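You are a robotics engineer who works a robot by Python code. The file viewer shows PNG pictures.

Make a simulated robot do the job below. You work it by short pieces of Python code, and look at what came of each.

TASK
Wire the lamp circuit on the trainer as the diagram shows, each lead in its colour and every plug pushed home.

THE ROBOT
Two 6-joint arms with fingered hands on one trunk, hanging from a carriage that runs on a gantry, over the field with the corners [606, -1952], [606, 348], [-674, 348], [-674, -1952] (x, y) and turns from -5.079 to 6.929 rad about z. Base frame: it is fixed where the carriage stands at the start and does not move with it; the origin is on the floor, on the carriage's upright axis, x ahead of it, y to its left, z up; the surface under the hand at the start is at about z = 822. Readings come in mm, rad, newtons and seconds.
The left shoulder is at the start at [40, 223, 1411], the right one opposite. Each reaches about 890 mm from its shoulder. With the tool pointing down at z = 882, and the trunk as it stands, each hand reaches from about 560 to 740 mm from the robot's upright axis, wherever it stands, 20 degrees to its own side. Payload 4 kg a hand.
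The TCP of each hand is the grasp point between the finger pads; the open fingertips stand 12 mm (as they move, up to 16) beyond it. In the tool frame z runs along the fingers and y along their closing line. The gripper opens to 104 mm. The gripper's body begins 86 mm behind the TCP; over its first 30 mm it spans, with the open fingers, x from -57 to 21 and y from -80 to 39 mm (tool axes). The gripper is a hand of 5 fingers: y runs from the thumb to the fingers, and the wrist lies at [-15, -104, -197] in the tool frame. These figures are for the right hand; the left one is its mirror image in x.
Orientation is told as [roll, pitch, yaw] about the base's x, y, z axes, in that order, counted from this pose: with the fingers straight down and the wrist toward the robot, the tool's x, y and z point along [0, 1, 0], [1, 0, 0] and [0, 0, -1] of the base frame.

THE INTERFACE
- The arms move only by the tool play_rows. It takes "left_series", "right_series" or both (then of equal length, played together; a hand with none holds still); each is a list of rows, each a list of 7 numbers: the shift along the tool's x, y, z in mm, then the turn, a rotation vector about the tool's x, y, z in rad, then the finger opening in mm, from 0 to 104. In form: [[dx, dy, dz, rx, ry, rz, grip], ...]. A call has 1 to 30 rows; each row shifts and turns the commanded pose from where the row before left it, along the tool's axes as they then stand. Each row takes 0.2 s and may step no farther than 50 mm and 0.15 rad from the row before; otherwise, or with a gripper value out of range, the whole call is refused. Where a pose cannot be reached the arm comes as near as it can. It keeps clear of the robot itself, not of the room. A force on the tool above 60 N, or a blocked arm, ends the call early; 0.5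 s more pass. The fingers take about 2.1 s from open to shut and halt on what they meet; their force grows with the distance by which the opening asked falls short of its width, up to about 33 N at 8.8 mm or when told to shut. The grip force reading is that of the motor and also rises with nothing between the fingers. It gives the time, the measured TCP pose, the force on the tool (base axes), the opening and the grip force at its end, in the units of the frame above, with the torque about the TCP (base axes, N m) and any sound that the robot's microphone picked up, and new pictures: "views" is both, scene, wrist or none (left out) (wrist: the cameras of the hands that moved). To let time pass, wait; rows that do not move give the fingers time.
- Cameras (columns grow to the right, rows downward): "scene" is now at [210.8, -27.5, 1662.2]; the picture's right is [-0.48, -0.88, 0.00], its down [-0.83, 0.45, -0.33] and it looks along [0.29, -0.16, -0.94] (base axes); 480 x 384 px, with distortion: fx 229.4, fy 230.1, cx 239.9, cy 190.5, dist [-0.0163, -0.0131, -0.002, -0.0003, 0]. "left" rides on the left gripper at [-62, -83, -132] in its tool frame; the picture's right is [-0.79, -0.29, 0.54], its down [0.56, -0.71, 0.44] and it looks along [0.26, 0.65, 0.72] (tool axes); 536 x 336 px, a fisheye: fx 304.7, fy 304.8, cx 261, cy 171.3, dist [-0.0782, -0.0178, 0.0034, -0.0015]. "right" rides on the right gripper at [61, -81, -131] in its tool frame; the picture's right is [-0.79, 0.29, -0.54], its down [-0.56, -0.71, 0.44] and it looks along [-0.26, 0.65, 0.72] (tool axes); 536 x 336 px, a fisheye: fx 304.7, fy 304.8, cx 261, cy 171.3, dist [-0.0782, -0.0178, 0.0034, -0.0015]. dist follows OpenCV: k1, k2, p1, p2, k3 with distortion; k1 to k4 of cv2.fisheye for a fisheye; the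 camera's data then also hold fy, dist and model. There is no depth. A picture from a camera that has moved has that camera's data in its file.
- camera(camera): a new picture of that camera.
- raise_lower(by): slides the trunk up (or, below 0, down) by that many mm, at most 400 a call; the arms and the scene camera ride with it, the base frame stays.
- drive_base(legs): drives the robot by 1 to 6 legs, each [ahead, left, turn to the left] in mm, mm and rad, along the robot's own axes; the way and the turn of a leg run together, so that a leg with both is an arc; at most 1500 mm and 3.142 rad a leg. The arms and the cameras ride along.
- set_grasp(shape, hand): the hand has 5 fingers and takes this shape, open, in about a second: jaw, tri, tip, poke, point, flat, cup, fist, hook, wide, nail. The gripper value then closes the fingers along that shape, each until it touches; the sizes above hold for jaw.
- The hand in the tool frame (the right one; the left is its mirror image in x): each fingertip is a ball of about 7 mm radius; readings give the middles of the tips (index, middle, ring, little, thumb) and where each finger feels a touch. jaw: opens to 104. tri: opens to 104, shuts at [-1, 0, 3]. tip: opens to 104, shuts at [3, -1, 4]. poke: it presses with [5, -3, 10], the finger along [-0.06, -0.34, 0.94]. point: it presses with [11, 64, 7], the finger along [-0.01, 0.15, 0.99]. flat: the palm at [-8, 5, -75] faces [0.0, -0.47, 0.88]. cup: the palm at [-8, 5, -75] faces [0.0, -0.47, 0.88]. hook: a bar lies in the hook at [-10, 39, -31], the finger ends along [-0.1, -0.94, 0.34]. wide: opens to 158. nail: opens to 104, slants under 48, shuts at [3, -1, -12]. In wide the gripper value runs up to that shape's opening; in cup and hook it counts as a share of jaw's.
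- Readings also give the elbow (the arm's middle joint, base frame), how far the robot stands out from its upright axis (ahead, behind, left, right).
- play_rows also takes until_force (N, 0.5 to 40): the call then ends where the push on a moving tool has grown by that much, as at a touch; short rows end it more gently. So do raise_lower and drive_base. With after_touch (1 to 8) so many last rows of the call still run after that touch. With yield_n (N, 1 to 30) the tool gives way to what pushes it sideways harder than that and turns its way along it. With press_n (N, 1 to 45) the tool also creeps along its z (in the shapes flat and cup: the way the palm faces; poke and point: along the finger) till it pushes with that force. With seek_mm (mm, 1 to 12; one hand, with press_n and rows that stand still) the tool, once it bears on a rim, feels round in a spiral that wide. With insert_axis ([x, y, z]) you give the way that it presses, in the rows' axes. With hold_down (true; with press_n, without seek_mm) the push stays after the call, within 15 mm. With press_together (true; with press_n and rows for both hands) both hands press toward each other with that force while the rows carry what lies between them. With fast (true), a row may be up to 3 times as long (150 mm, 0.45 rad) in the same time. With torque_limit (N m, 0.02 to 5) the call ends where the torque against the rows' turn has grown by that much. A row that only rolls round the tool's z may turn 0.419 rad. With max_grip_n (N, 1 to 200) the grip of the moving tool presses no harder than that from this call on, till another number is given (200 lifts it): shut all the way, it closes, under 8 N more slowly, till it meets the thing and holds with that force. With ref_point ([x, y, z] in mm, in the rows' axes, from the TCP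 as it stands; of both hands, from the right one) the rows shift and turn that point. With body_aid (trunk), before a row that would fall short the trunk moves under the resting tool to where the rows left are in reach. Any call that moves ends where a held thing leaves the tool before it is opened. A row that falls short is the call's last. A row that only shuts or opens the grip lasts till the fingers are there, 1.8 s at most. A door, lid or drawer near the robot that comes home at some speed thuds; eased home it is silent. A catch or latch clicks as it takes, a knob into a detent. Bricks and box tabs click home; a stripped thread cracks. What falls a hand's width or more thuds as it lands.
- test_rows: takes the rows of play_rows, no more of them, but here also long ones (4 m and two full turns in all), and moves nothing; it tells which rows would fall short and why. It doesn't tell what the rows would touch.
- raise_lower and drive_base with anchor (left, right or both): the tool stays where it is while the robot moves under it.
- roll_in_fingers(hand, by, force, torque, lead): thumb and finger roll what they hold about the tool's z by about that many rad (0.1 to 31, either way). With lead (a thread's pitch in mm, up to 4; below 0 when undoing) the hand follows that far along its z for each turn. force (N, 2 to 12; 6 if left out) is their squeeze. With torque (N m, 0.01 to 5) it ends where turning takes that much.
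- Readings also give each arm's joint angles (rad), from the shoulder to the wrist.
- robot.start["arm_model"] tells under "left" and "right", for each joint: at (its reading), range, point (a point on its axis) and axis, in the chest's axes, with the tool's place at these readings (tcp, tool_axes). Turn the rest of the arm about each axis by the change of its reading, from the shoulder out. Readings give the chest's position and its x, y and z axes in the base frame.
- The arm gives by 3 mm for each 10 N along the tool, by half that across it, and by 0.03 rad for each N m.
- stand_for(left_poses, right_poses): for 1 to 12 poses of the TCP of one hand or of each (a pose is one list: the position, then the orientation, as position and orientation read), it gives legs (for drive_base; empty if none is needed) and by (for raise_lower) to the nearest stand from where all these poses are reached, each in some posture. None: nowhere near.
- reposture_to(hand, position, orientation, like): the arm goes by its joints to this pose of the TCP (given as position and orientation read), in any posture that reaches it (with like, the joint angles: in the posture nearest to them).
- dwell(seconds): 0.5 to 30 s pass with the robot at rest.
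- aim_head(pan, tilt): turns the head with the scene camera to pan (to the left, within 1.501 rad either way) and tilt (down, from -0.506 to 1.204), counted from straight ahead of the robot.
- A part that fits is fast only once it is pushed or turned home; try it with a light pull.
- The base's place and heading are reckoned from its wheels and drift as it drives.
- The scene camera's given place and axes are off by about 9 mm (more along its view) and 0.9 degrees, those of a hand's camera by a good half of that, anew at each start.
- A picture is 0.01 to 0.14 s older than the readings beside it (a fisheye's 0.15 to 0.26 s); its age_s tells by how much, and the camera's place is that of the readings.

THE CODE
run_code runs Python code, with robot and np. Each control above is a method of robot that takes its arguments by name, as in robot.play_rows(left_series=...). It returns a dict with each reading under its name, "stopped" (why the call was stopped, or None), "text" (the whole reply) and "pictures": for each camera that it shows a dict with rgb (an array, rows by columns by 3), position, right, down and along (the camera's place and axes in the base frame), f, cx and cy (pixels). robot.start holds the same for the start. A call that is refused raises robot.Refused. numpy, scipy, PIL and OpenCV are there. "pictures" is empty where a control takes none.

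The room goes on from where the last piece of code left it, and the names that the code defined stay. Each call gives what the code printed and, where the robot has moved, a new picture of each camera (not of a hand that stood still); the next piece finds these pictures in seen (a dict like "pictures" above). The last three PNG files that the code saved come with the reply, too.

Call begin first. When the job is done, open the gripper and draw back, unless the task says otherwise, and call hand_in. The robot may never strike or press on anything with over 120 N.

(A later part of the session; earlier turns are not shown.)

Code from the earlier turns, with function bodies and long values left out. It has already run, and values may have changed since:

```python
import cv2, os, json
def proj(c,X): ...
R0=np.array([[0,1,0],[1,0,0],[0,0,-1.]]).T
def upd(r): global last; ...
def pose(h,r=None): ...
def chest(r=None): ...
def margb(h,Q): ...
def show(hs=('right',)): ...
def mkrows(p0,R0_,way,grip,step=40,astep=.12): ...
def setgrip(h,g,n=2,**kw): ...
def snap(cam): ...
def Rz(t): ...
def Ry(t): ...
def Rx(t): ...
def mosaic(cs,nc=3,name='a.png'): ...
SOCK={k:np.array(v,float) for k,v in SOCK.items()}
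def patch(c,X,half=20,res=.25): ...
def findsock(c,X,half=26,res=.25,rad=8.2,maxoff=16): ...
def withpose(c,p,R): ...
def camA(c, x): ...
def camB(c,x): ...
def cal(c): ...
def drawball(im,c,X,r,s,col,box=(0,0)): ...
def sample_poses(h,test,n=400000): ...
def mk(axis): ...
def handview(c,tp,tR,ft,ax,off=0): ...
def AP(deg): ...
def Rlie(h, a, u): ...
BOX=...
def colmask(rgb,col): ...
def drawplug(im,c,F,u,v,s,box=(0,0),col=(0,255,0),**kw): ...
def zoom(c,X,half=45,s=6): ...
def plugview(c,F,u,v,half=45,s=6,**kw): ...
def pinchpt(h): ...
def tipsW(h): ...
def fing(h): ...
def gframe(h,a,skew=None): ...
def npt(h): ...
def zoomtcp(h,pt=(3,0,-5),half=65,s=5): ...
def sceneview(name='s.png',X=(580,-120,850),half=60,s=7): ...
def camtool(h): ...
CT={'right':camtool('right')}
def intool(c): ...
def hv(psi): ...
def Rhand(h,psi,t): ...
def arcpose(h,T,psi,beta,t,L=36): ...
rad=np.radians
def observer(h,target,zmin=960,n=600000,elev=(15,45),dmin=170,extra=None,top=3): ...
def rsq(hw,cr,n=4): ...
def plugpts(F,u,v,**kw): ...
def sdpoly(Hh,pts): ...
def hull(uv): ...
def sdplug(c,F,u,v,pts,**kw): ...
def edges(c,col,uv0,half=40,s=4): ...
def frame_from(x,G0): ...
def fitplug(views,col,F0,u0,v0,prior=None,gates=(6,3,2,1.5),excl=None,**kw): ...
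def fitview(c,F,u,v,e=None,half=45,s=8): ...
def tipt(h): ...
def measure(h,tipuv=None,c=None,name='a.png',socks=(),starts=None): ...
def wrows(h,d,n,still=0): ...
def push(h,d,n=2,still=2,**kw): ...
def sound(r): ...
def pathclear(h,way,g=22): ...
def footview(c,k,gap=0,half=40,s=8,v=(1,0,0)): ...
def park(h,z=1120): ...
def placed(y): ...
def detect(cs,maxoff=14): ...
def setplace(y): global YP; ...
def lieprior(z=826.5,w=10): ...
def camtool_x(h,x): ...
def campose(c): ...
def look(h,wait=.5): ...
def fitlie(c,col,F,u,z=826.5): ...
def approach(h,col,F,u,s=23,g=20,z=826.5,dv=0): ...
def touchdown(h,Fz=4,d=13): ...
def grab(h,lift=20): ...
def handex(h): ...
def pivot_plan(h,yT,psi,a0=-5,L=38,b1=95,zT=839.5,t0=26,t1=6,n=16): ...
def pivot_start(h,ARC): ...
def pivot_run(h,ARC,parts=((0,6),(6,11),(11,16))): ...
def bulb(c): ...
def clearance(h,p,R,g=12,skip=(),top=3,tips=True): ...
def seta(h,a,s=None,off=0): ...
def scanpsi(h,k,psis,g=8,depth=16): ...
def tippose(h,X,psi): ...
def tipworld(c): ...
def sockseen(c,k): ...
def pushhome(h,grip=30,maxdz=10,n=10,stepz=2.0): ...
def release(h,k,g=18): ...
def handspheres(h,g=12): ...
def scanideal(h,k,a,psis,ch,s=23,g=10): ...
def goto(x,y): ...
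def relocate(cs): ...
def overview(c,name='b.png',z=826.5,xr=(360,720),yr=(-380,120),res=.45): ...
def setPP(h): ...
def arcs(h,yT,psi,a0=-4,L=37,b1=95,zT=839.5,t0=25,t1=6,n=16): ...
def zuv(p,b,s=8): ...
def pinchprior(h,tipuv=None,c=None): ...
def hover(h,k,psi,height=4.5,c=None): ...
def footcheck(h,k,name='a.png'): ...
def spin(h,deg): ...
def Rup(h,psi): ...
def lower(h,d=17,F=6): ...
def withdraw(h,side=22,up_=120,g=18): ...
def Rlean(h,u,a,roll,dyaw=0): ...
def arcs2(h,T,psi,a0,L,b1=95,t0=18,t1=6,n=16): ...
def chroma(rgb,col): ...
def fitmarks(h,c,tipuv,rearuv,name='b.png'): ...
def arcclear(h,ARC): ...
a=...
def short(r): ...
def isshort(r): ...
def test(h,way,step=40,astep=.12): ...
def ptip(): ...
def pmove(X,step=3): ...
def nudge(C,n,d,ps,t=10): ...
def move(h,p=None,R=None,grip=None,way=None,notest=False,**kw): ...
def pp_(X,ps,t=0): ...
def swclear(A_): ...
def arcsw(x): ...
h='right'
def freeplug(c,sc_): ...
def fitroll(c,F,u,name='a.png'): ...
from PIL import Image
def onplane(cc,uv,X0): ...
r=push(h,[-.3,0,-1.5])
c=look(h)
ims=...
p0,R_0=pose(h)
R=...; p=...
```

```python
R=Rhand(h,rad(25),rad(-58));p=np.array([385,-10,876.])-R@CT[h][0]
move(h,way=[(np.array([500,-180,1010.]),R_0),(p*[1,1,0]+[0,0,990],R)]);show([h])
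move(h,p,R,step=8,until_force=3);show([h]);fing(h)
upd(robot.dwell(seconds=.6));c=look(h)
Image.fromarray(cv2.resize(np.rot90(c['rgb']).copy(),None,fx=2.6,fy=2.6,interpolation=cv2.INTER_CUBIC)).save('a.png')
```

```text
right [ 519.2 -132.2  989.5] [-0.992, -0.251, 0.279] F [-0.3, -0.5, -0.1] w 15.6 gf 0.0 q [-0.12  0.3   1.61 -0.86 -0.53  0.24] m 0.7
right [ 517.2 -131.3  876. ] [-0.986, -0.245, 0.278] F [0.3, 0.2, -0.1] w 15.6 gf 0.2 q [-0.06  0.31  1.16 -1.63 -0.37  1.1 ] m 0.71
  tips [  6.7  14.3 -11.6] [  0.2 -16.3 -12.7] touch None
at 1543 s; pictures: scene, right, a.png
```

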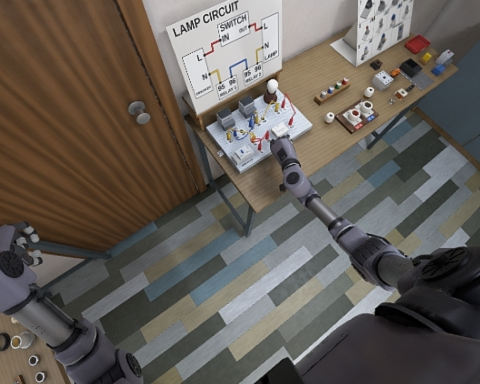

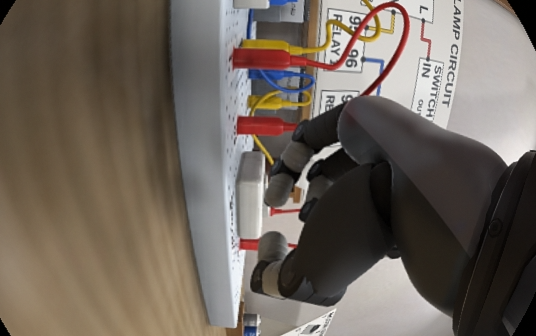

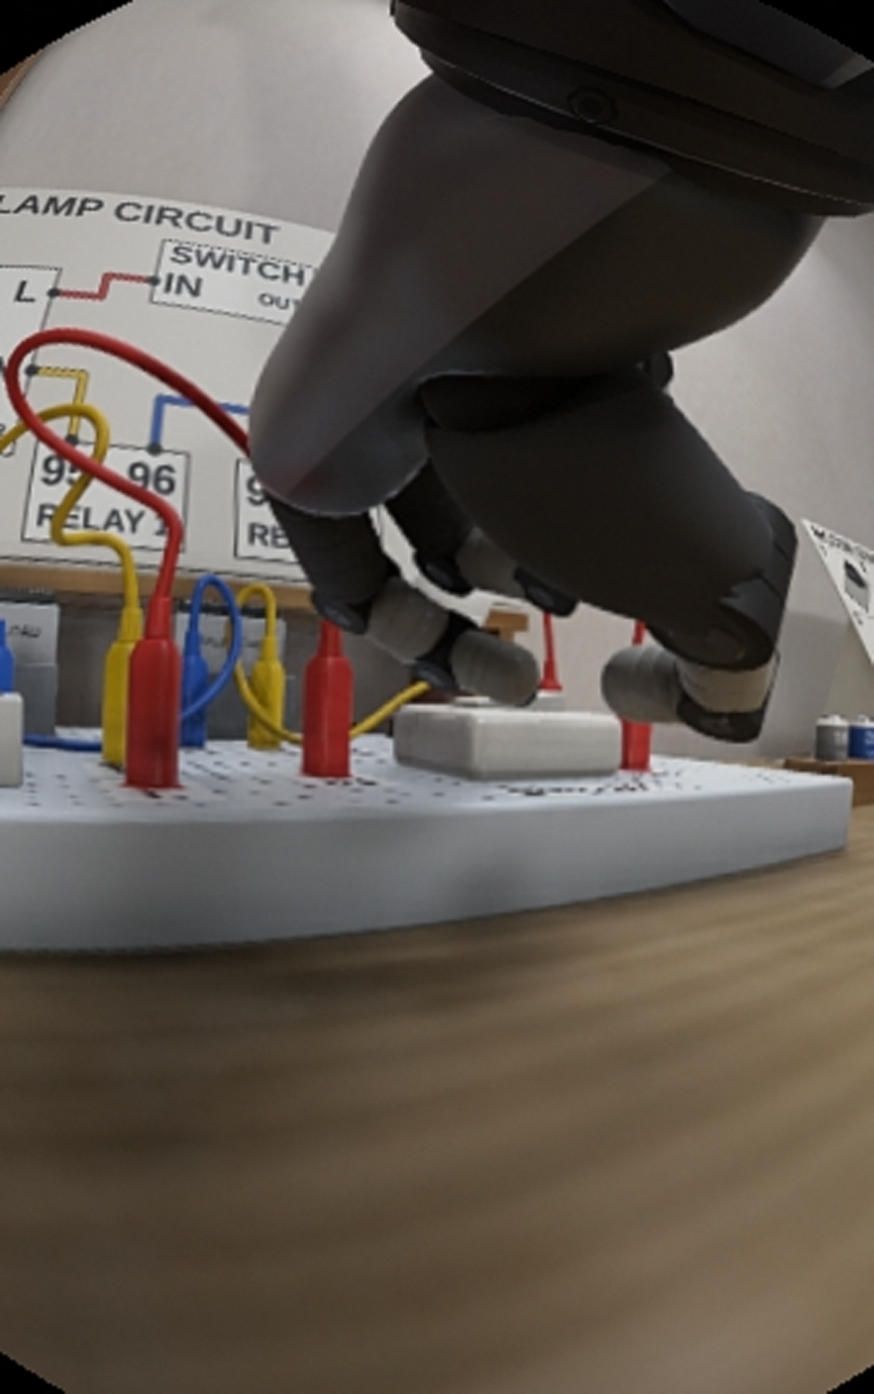

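```python
def sideview(ps,cam,name,lift=40):
    R=Rhand(h,rad(ps),rad(-58));p=np.array(cam,float)-R@CT[h][0];p0,R0_=pose(h)
    way=[(p0+[-10,0,lift],R0_),(p+[-10,0,lift],R),(p,R)]
    pc=pathclear(h,way,16);print(p,pc)
    if pc[0][0]<15: print('too close');return
    move(h,way=way,step=10,astep=.06,until_force=4);show([h]);upd(robot.dwell(seconds=.6));c=look(h)
    im=np.rot90(c['rgb']).copy()[170:370];Image.fromarray(cv2.resize(im,None,fx=4.4,fy=4.4,interpolation=cv2.INTER_CUBIC)).save(name);return c
c1=sideview(25,[385,-185,880],'a.png')
c2=sideview(62,[335,-165,884],'b.png')
```

```text
[ 517.6  -307.04  881.24] ((28.1, 'board', 0), (0.4054075255726408, np.float64(0.0027548810847922364), np.float64(0.10828614659424751)))
right [ 517.7 -305.   882.6] [-0.994, -0.25, 0.28] F [0.1, 0.1, 0.4] w 15.6 gf 0.1 q [ 0.08  0.67  0.83 -2.41 -0.22  2.19] m 0.45
[ 514.34 -182.66  885.24] ((37.2, 'board', 0), (0.0, np.float64(120.79730982122503), np.float64(0.19393183454060425)))
Traceback (most recent call last):
  File "code229", line 9, in <module>
    c2=sideview(62,[335,-165,884],'b.png')
  File "code229", line 6, in sideview
    move(h,way=way,step=10,astep=.06,until_force=4);show([h]);upd(robot.dwell(seconds=.6));c=look(h)
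    ~~~~^^^^^^^^^^^^^^^^^^^^^^^^^^^^^^^^^^^^^^^^^^^
  File "code152", line 9, in move
    if 'every row is in reach' not in t: raise Exception('test: '+t[:300])
                                         ^^^^^^^^^^^^^^^^^^^^^^^^^^^^^^^^^
Exception: test: right hand would fall short: row 5, 6, 7, 8, 9 (row 5: joint 4 at its end (1 is at the shoulder); short by 15.0 mm and 0.087 rad; another posture of the arm reaches the last pose; with body_aid the robot looks for a place from which the rows are in reach)
right fingertips at the last pose, as now be
at 1554 s; pictures: scene, right, a.png
```

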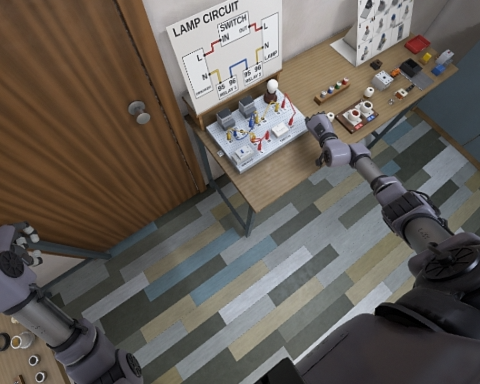

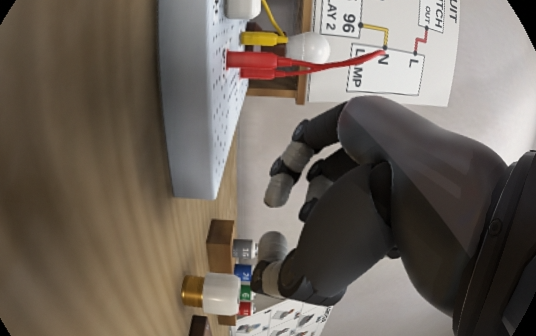

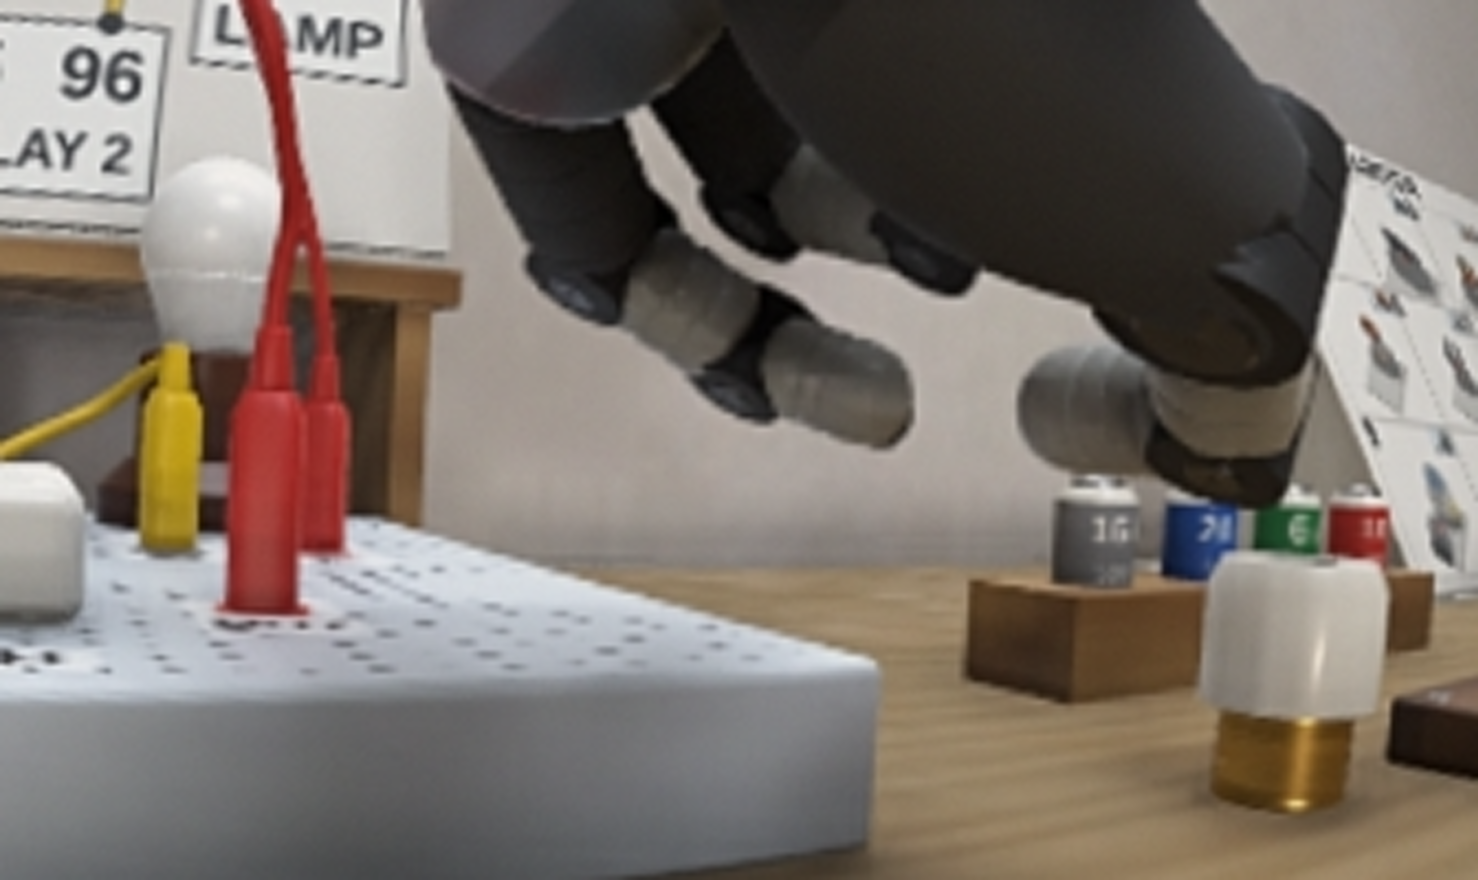

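```python
R=Rhand(h,rad(25),rad(-58))
move(h,way=[(np.array([510,-290,930.]),R),(np.array([505,-140,990.]),R)],step=15);show([h])
p0,R_0=pose(h)
for ps,cam in [(55,[345,-150,890]),(62,[335,-165,890]),(60,[340,-100,900]),(60,[340,-130,920]),(60,[340,-130,950])]:
    R=Rhand(h,rad(ps),rad(-58));p=np.array(cam,float)-R@CT[h][0]
    way=[(p*[1,1,0]+[0,0,990],R),(p,R)]
    rows,_=mkrows(p0,R_0,way,16,30,.14)
    print(ps,cam,p,pathclear(h,way,16),robot.test_rows(right_series=rows)['text'][:150])
```

```text
right [ 504.4 -140.7  988.8] [-0.992, -0.249, 0.277] F [0.7, -0.1, 0.9] w 15.6 gf 0.0 q [-0.17  0.34  1.65 -0.86 -0.53  0.29] m 0.74
55 [345, -150, 890] [ 520.85 -189.39  891.24] ((39.3, 'board', 0), (0.0, np.float64(104.3497218961267), np.float64(0.9343434764473308))) right hand would fall short: row 3 (row 3: the arm can't take that pose from this posture; short by 4.0 mm and 0.035 rad; another posture of the arm r
62 [335, -165, 890] [ 514.34 -182.66  891.24] ((42.5, 'board', 0), (0.0, np.float64(116.92736589262718), np.float64(0.9460166480728172))) right hand would fall short: row 4, 5, 9 (row 4: the arm can't take that pose from this posture; short by 8.0 mm and 0.122 rad; another posture of the
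60 [340, -100, 900] [ 518.61 -123.91  901.24] ((50.0, 'board', 0), (0.7153510978957098, np.float64(0.01905258616942165), np.float64(0.23250034814092316))) every row is in reach
right fingertips at the last pose, as now bent (base frame): [[516.0, -106.0, 906.0], [483.0, -112.0, 935.0], [480.0, -119.0, 95
60 [340, -130, 920] [ 518.61 -153.91  921.24] ((66.2, 'switch', 0), (0.7593335428766608, np.float64(0.03271829175494448), np.float64(0.30718938295838216))) every row is in reach
right fingertips at the last pose, as now bent (base frame): [[516.0, -136.0, 926.0], [483.0, -142.0, 955.0], [480.0, -149.0, 97
60 [340, -130, 950] [ 518.61 -153.91  951.24] ((89.5, 'plug_IN', 3), (0.7593335428766608, np.float64(0.023119485026467757), np.float64(0.30718938295838216))) every row is in reach
right fingertips at the last pose, as now bent (base frame): [[517.0, -136.0, 956.0], [483.0, -142.0, 985.0], [481.0, -149.0, 10
at 1558 s; pictures: scene, right
```

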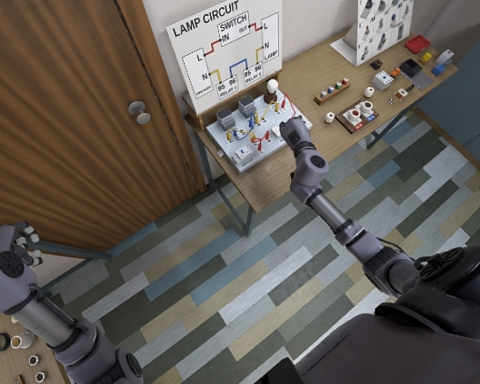

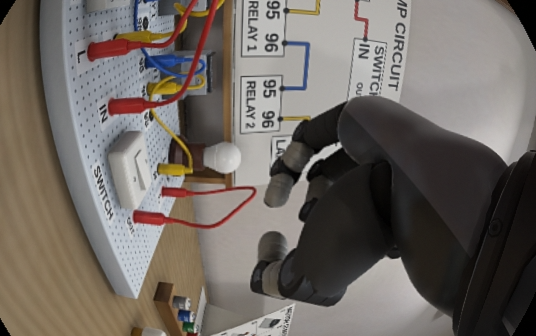

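```python
R=Rhand(h,rad(60),rad(-58));cs=[]
p=np.array([335,-130,922.])-R@CT[h][0]
move(h,way=[(p*[1,1,0]+[0,0,990],R),(p,R)],step=10,astep=.06,until_force=4);show([h]);upd(robot.dwell(seconds=.6));cs.append(look(h))
p=np.array([335,-103,915.])-R@CT[h][0]
move(h,p,R,step=8,until_force=4);show([h]);upd(robot.dwell(seconds=.6));cs.append(look(h))
for c_,nm in zip(cs,['a.png','b.png']):
    im=np.rot90(c_['rgb']).copy()[190:370,0:200];Image.fromarray(cv2.resize(im,None,fx=6,fy=6,interpolation=cv2.INTER_CUBIC)).save(nm)
```

```text
right [ 513.9 -153.6  924.9] [-0.993, -0.244, 0.889] F [0.8, -1.1, 0.0] w 15.6 gf 0.1 q [-0.18  0.55  1.29 -0.54  0.3   0.03] m 0.95
right [ 513.9 -126.9  916.8] [-0.994, -0.242, 0.896] F [-0.5, -0.5, 0.5] w 15.6 gf 0.0 q [-0.18  0.49  1.31 -0.59  0.28  0.03] m 0.9
at 1567 s; pictures: scene, right, a.png, b.png
```

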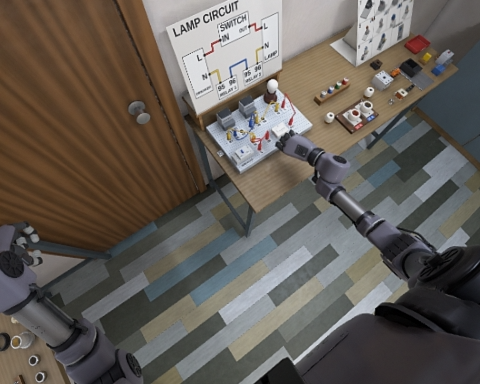

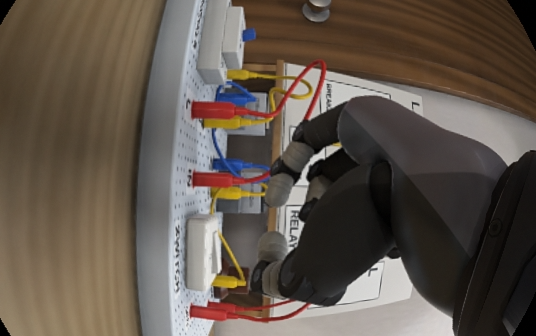

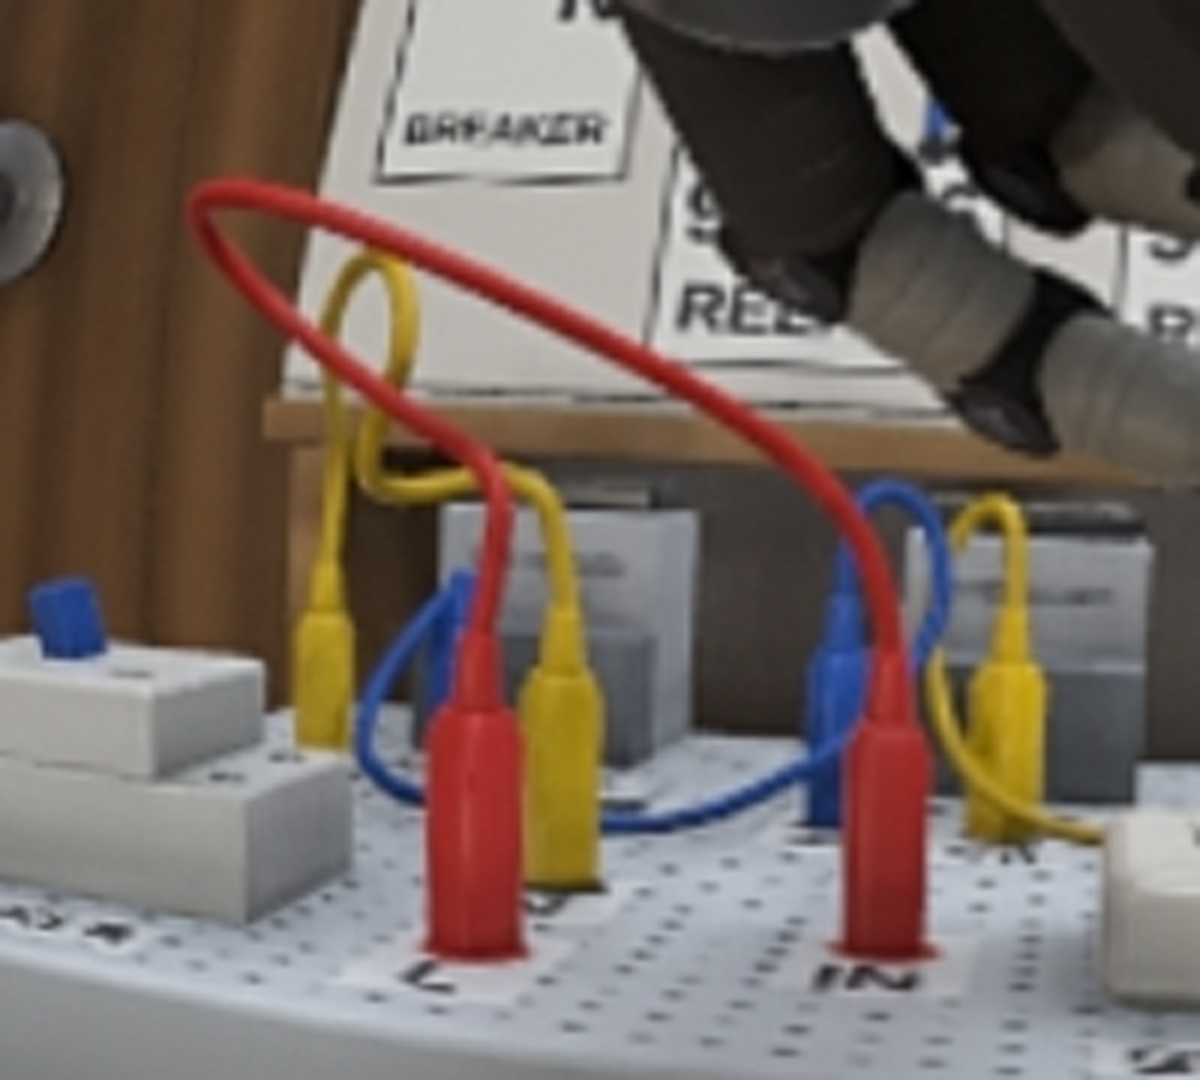

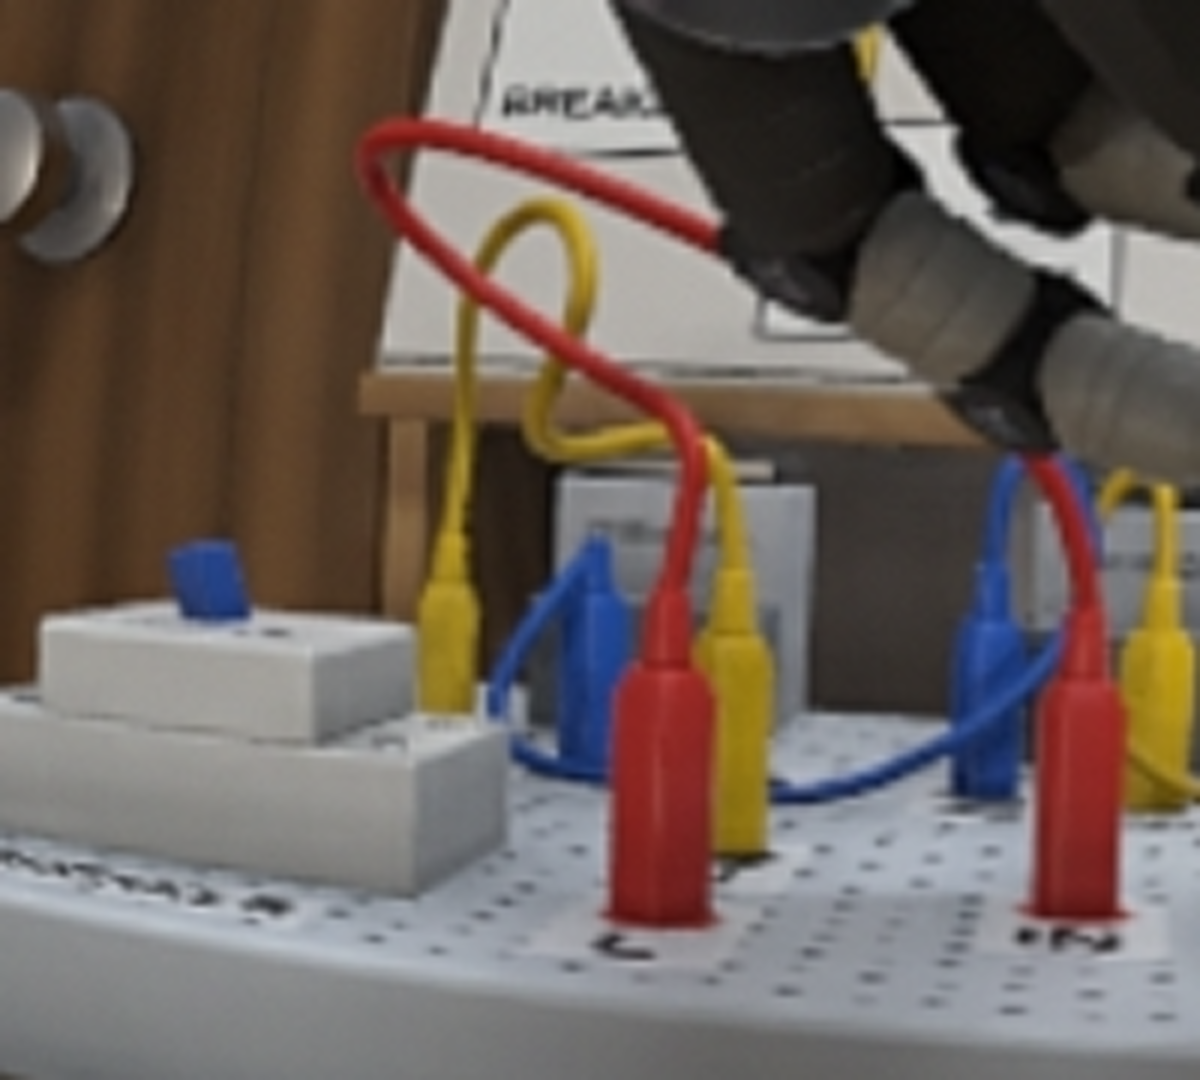

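```python
ims=[]
cc=cal(cs[1])
for k in ['R1_95','R1_96','R2_95','R2_96']:
    im,b=zoom(cc,SOCK[k]+[0,0,22],28,8);im=im.copy()
    for z in (0,34,44):
        uv=((proj(cc,np.array([SOCK[k]+[0,-9,z],SOCK[k]+[0,9,z]]))-b+.5)*8-.5).round().astype(int)
        cv2.line(im,tuple(uv[0].tolist()),tuple(uv[1].tolist()),(0,255,0),1)
    ims.append(np.rot90(im).copy())
mosaic(ims,4,'a.png')
```

```text
at 1567 s; pictures: a.png
```

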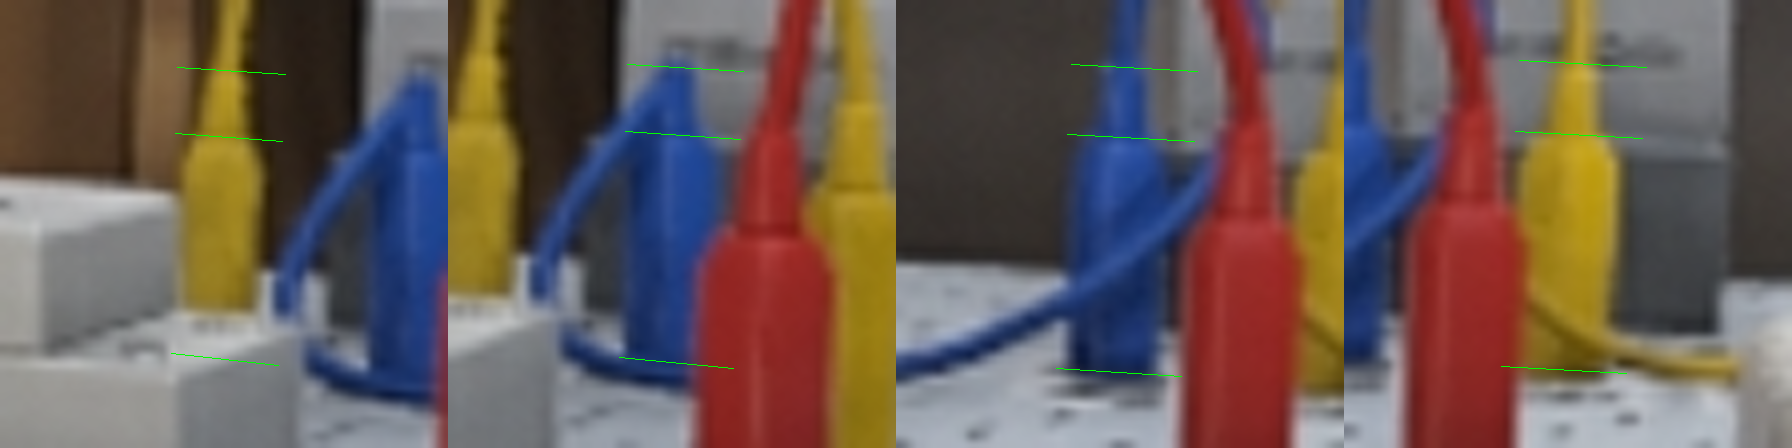

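```python
p0,R_0=pose(h)
move(h,p0+[-30,0,110],R_0,step=15);show([h])
R=Rhand(h,rad(40),rad(-40))
p=np.array([470,-300,1040.]);print(pathclear(h,[(p,R)],16))
move(h,p,R,step=15,astep=.08);show([h]);upd(robot.dwell(seconds=.6));c=look(h)
Image.fromarray(cv2.resize(np.rot90(c['rgb']).copy(),None,fx=2.6,fy=2.6,interpolation=cv2.INTER_CUBIC)).save('a.png')
```

```text
Traceback (most recent call last):
  File "code233", line 2, in <module>
    move(h,p0+[-30,0,110],R_0,step=15);show([h])
    ~~~~^^^^^^^^^^^^^^^^^^^^^^^^^^^^^^
  File "code152", line 9, in move
    if 'every row is in reach' not in t: raise Exception('test: '+t[:300])
                                         ^^^^^^^^^^^^^^^^^^^^^^^^^^^^^^^^^
Exception: test: right hand would fall short: row 4 (row 4: the arm can't take that pose from this posture; short by 9.0 mm and 0.0 rad; another posture of the arm reaches the last pose; with body_aid the robot looks for a place from which the rows are in reach)
right fingertips at the last pose, as now bent (base f
at 1567 s; pictures: scene
```

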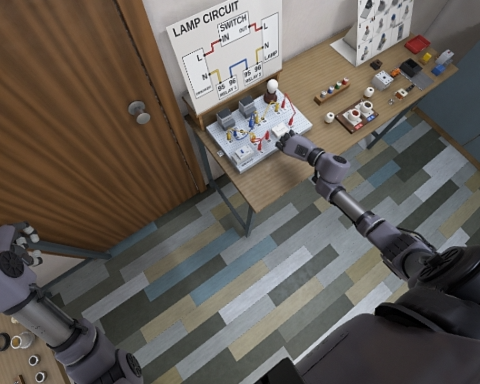

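```python
p0,R_0=pose(h)
way=[(np.array([513,-154,925.]),R_0),(np.array([513,-154,990.]),R_0),(np.array([500,-150,1000.]),Rhand(h,rad(25),rad(-58))),(np.array([490,-190,1040.]),Rhand(h,rad(25),rad(-35)))]
print(pathclear(h,way,16))
move(h,way=way,step=15,astep=.07);show([h]);upd(robot.dwell(seconds=.6));c=look(h)
Image.fromarray(cv2.resize(np.rot90(c['rgb']).copy(),None,fx=2.6,fy=2.6,interpolation=cv2.INTER_CUBIC)).save('a.png')
```

```text
((68.8, 'board', 0), (0.5893549923095838, np.float64(0.027455731213872615), np.float64(0.16442181302995973)))
right [ 488.1 -191.5 1038. ] [-0.58, -0.167, 0.196] F [-0.9, 0.3, 0.3] w 15.6 gf 0.2 q [-0.23  0.79  1.92  0.08 -0.84  0.16] m 0.59
at 1573 s; pictures: scene, right, a.png
```

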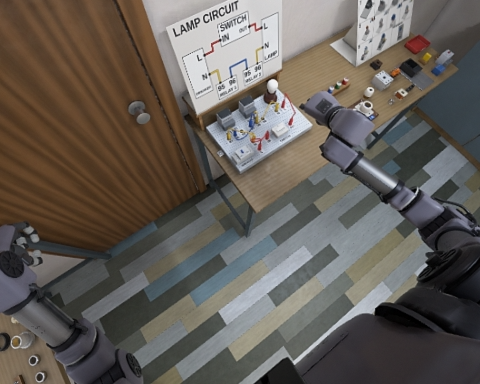

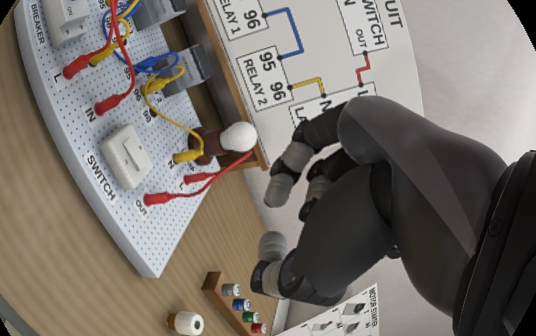

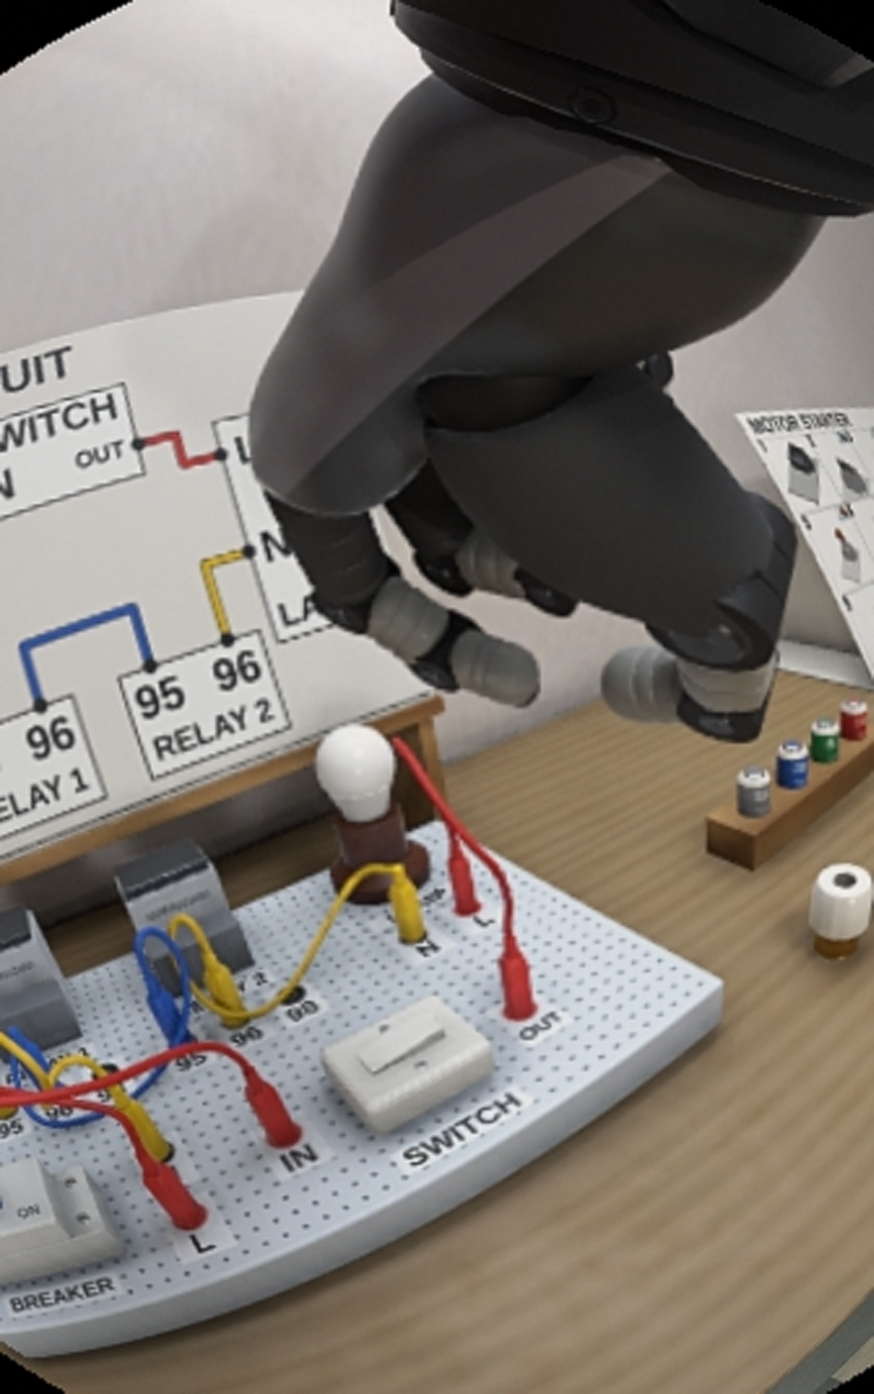

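```python
p0,R_0=pose(h)
way=[(np.array([400,-230,1100.]),R_0)]
print(pathclear(h,way,16))
move(h,way=way,step=20);show([h])
setgrip('right',104,4,max_grip_n=200);setgrip('left',104,4,max_grip_n=200)
r=upd(robot.dwell(seconds=5));show(['left','right']);print(sound(r));fing('left');fing('right')
cs_=robot.camera(camera='scene')['pictures']['scene']
a=cv2.resize(cs_['rgb'][0:200,160:360],None,fx=5,fy=5,interpolation=cv2.INTER_CUBIC);Image.fromarray(a).save('a.png')
Image.fromarray(cv2.resize(robot.start['pictures']['scene']['rgb'],None,fx=2,fy=2,interpolation=cv2.INTER_CUBIC)).save('b.png')
c=look(h)
```

```text
((181.4, 'plug_OUT', 0), (0.4146420284828003, np.float64(104.00641905423775), np.float64(0.24148431991748454)))
Traceback (most recent call last):
  File "code235", line 4, in <module>
    move(h,way=way,step=20);show([h])
    ~~~~^^^^^^^^^^^^^^^^^^^
  File "code152", line 9, in move
    if 'every row is in reach' not in t: raise Exception('test: '+t[:300])
                                         ^^^^^^^^^^^^^^^^^^^^^^^^^^^^^^^^^
Exception: test: right hand would fall short: row 2, 3, 4 (row 2: the arm can't take that pose from this posture; short by 14.0 mm and 0.0 rad; the last pose is in reach with the trunk moved by -450.0 mm; with body_aid the robot looks for a place from which the rows are in reach)
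right fingertips at the last pose, a
at 1573 s; pictures: scene
```

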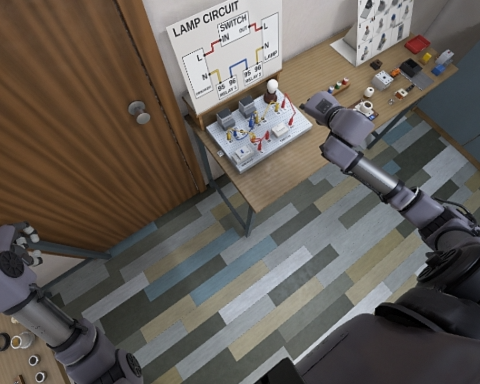

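```python
p0,R_0=pose(h);cp,cR=chest();done=False
for p,R in [([470,-330,1130],cR@R0),([480,-300,1120],cR@R0),([500,-250,1120],cR@R0),([520,-150,1120],cR@R0),([530,-63,1120],cR@R0)]:
    way=[(np.array(p,float),R)];rows,_=mkrows(p0,R_0,way,16,30,.14);t=robot.test_rows(right_series=rows)['text']
    print(p,pathclear(h,way,16),t[:100])
    if 'every row is in reach' in t: move(h,way=way,step=20,astep=.08);done=True;break
if done:
    setgrip('right',104,4,max_grip_n=200);setgrip('left',104,4,max_grip_n=200)
    r=upd(robot.dwell(seconds=5));show(['left','right']);print(sound(r));fing('left');fing('right')
    cs_=robot.camera(camera='scene')['pictures']['scene']
    Image.fromarray(cv2.resize(cs_['rgb'][0:200,160:360],None,fx=5,fy=5,interpolation=cv2.INTER_CUBIC)).save('a.png')
    Image.fromarray(cv2.resize(robot.start['pictures']['scene']['rgb'],None,fx=2,fy=2,interpolation=cv2.INTER_CUBIC)).save('b.png')
```

```text
[470, -330, 1130] ((177.5, 'plug_OUT', 0), (0.5286795652666049, np.float64(86.75090877612132), np.float64(0.3227431482905646))) right hand would fall short: row 3, 4, 5, 6 (row 3: the arm can't take that pose from this posture; 
[480, -300, 1120] ((177.7, 'plug_OUT', 0), (0.5516657509020213, np.float64(28.693048674523965), np.float64(0.44292927448353736))) right hand would fall short: row 3, 4, 5 (row 3: the arm can't take that pose from this posture; sho
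[500, -250, 1120] ((178.8, 'plug_OUT', 0), (0.5841844828078246, np.float64(0.04502966667816831), np.float64(0.11639518249707503))) every row is in reach
right fingertips at the last pose, as now bent (base frame): [[515.0, -243.0, 
left [ 540.6  651.2 1118.5] [0.001, -0.005, 0.0] F [0.0, 0.4, -1.0] w 96.9 gf 0.0 q [ 0.37  0.2   2.04  0.19 -1.75  0.09] m 0.25
right [ 499.7 -250.8 1120.5] [0.001, 0.002, -0.005] F [0.0, 0.6, -0.7] w 103.6 gf 0.1 q [-0.02  1.3   1.71  1.2  -0.95  0.17] m 0.8
[]
  tips [-11.8  56.8   3.2] [ -0.5 -59.5   0.7] touch None
  tips [10.8 56.9  2.9] [  0.4 -60.6   2.7] touch None
at 1590 s; pictures: scene, right, left, a.png, b.png
```

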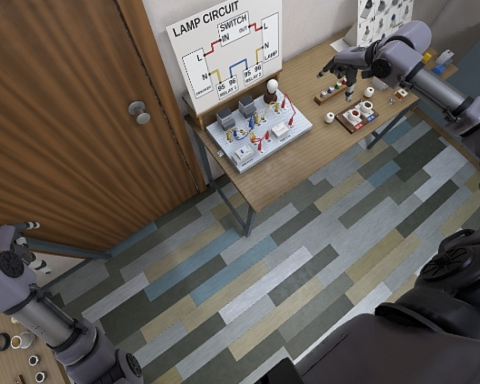

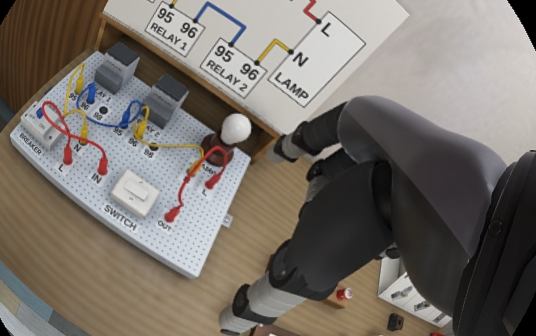

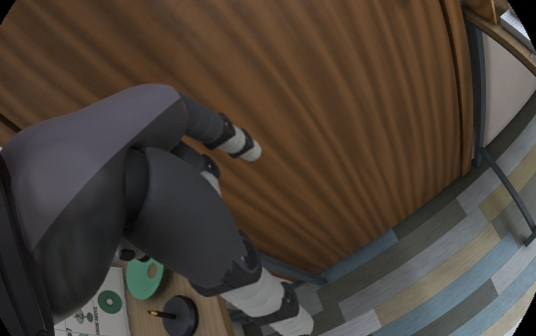

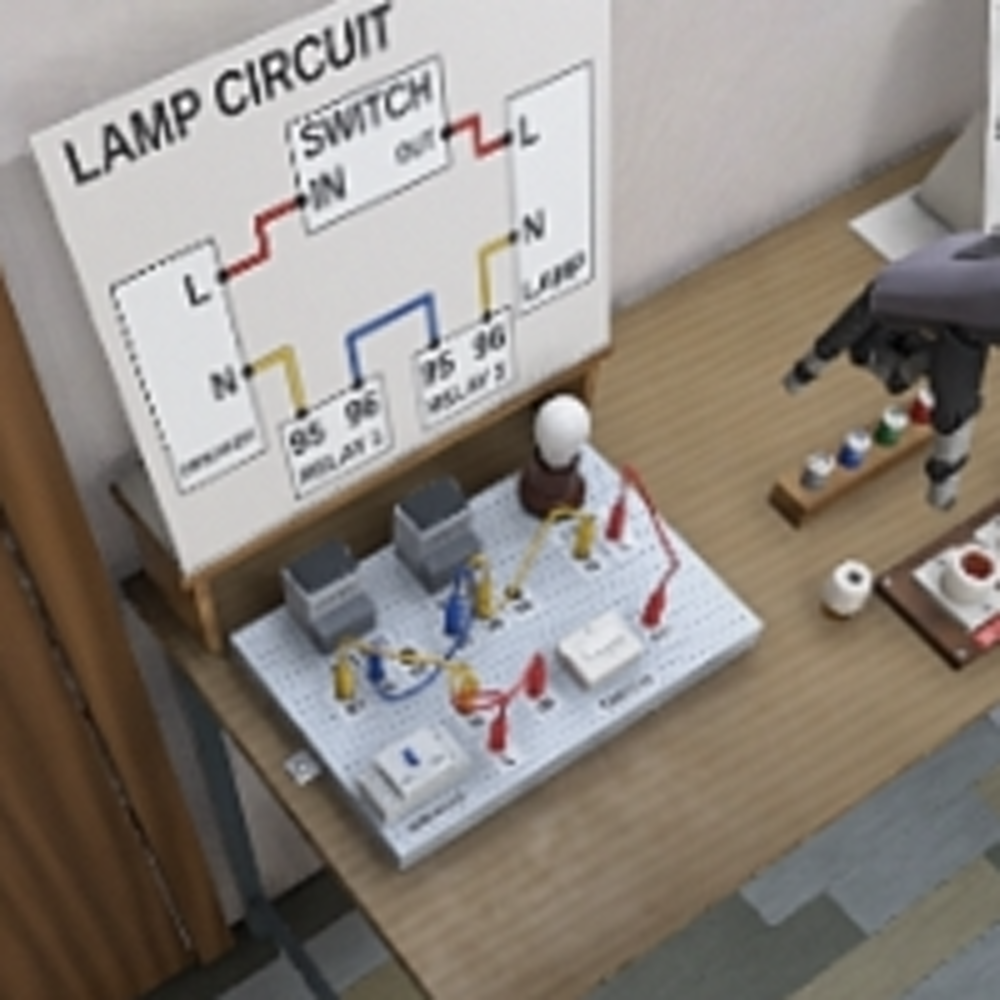

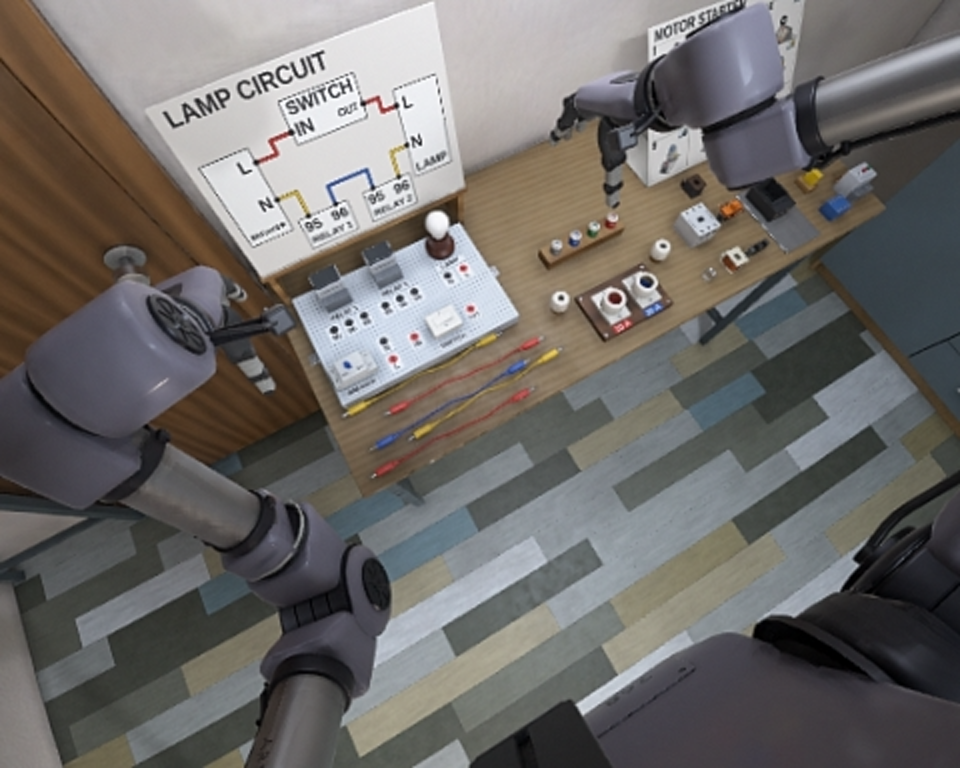

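Request:
hand_in()

```text
Handed in.
```

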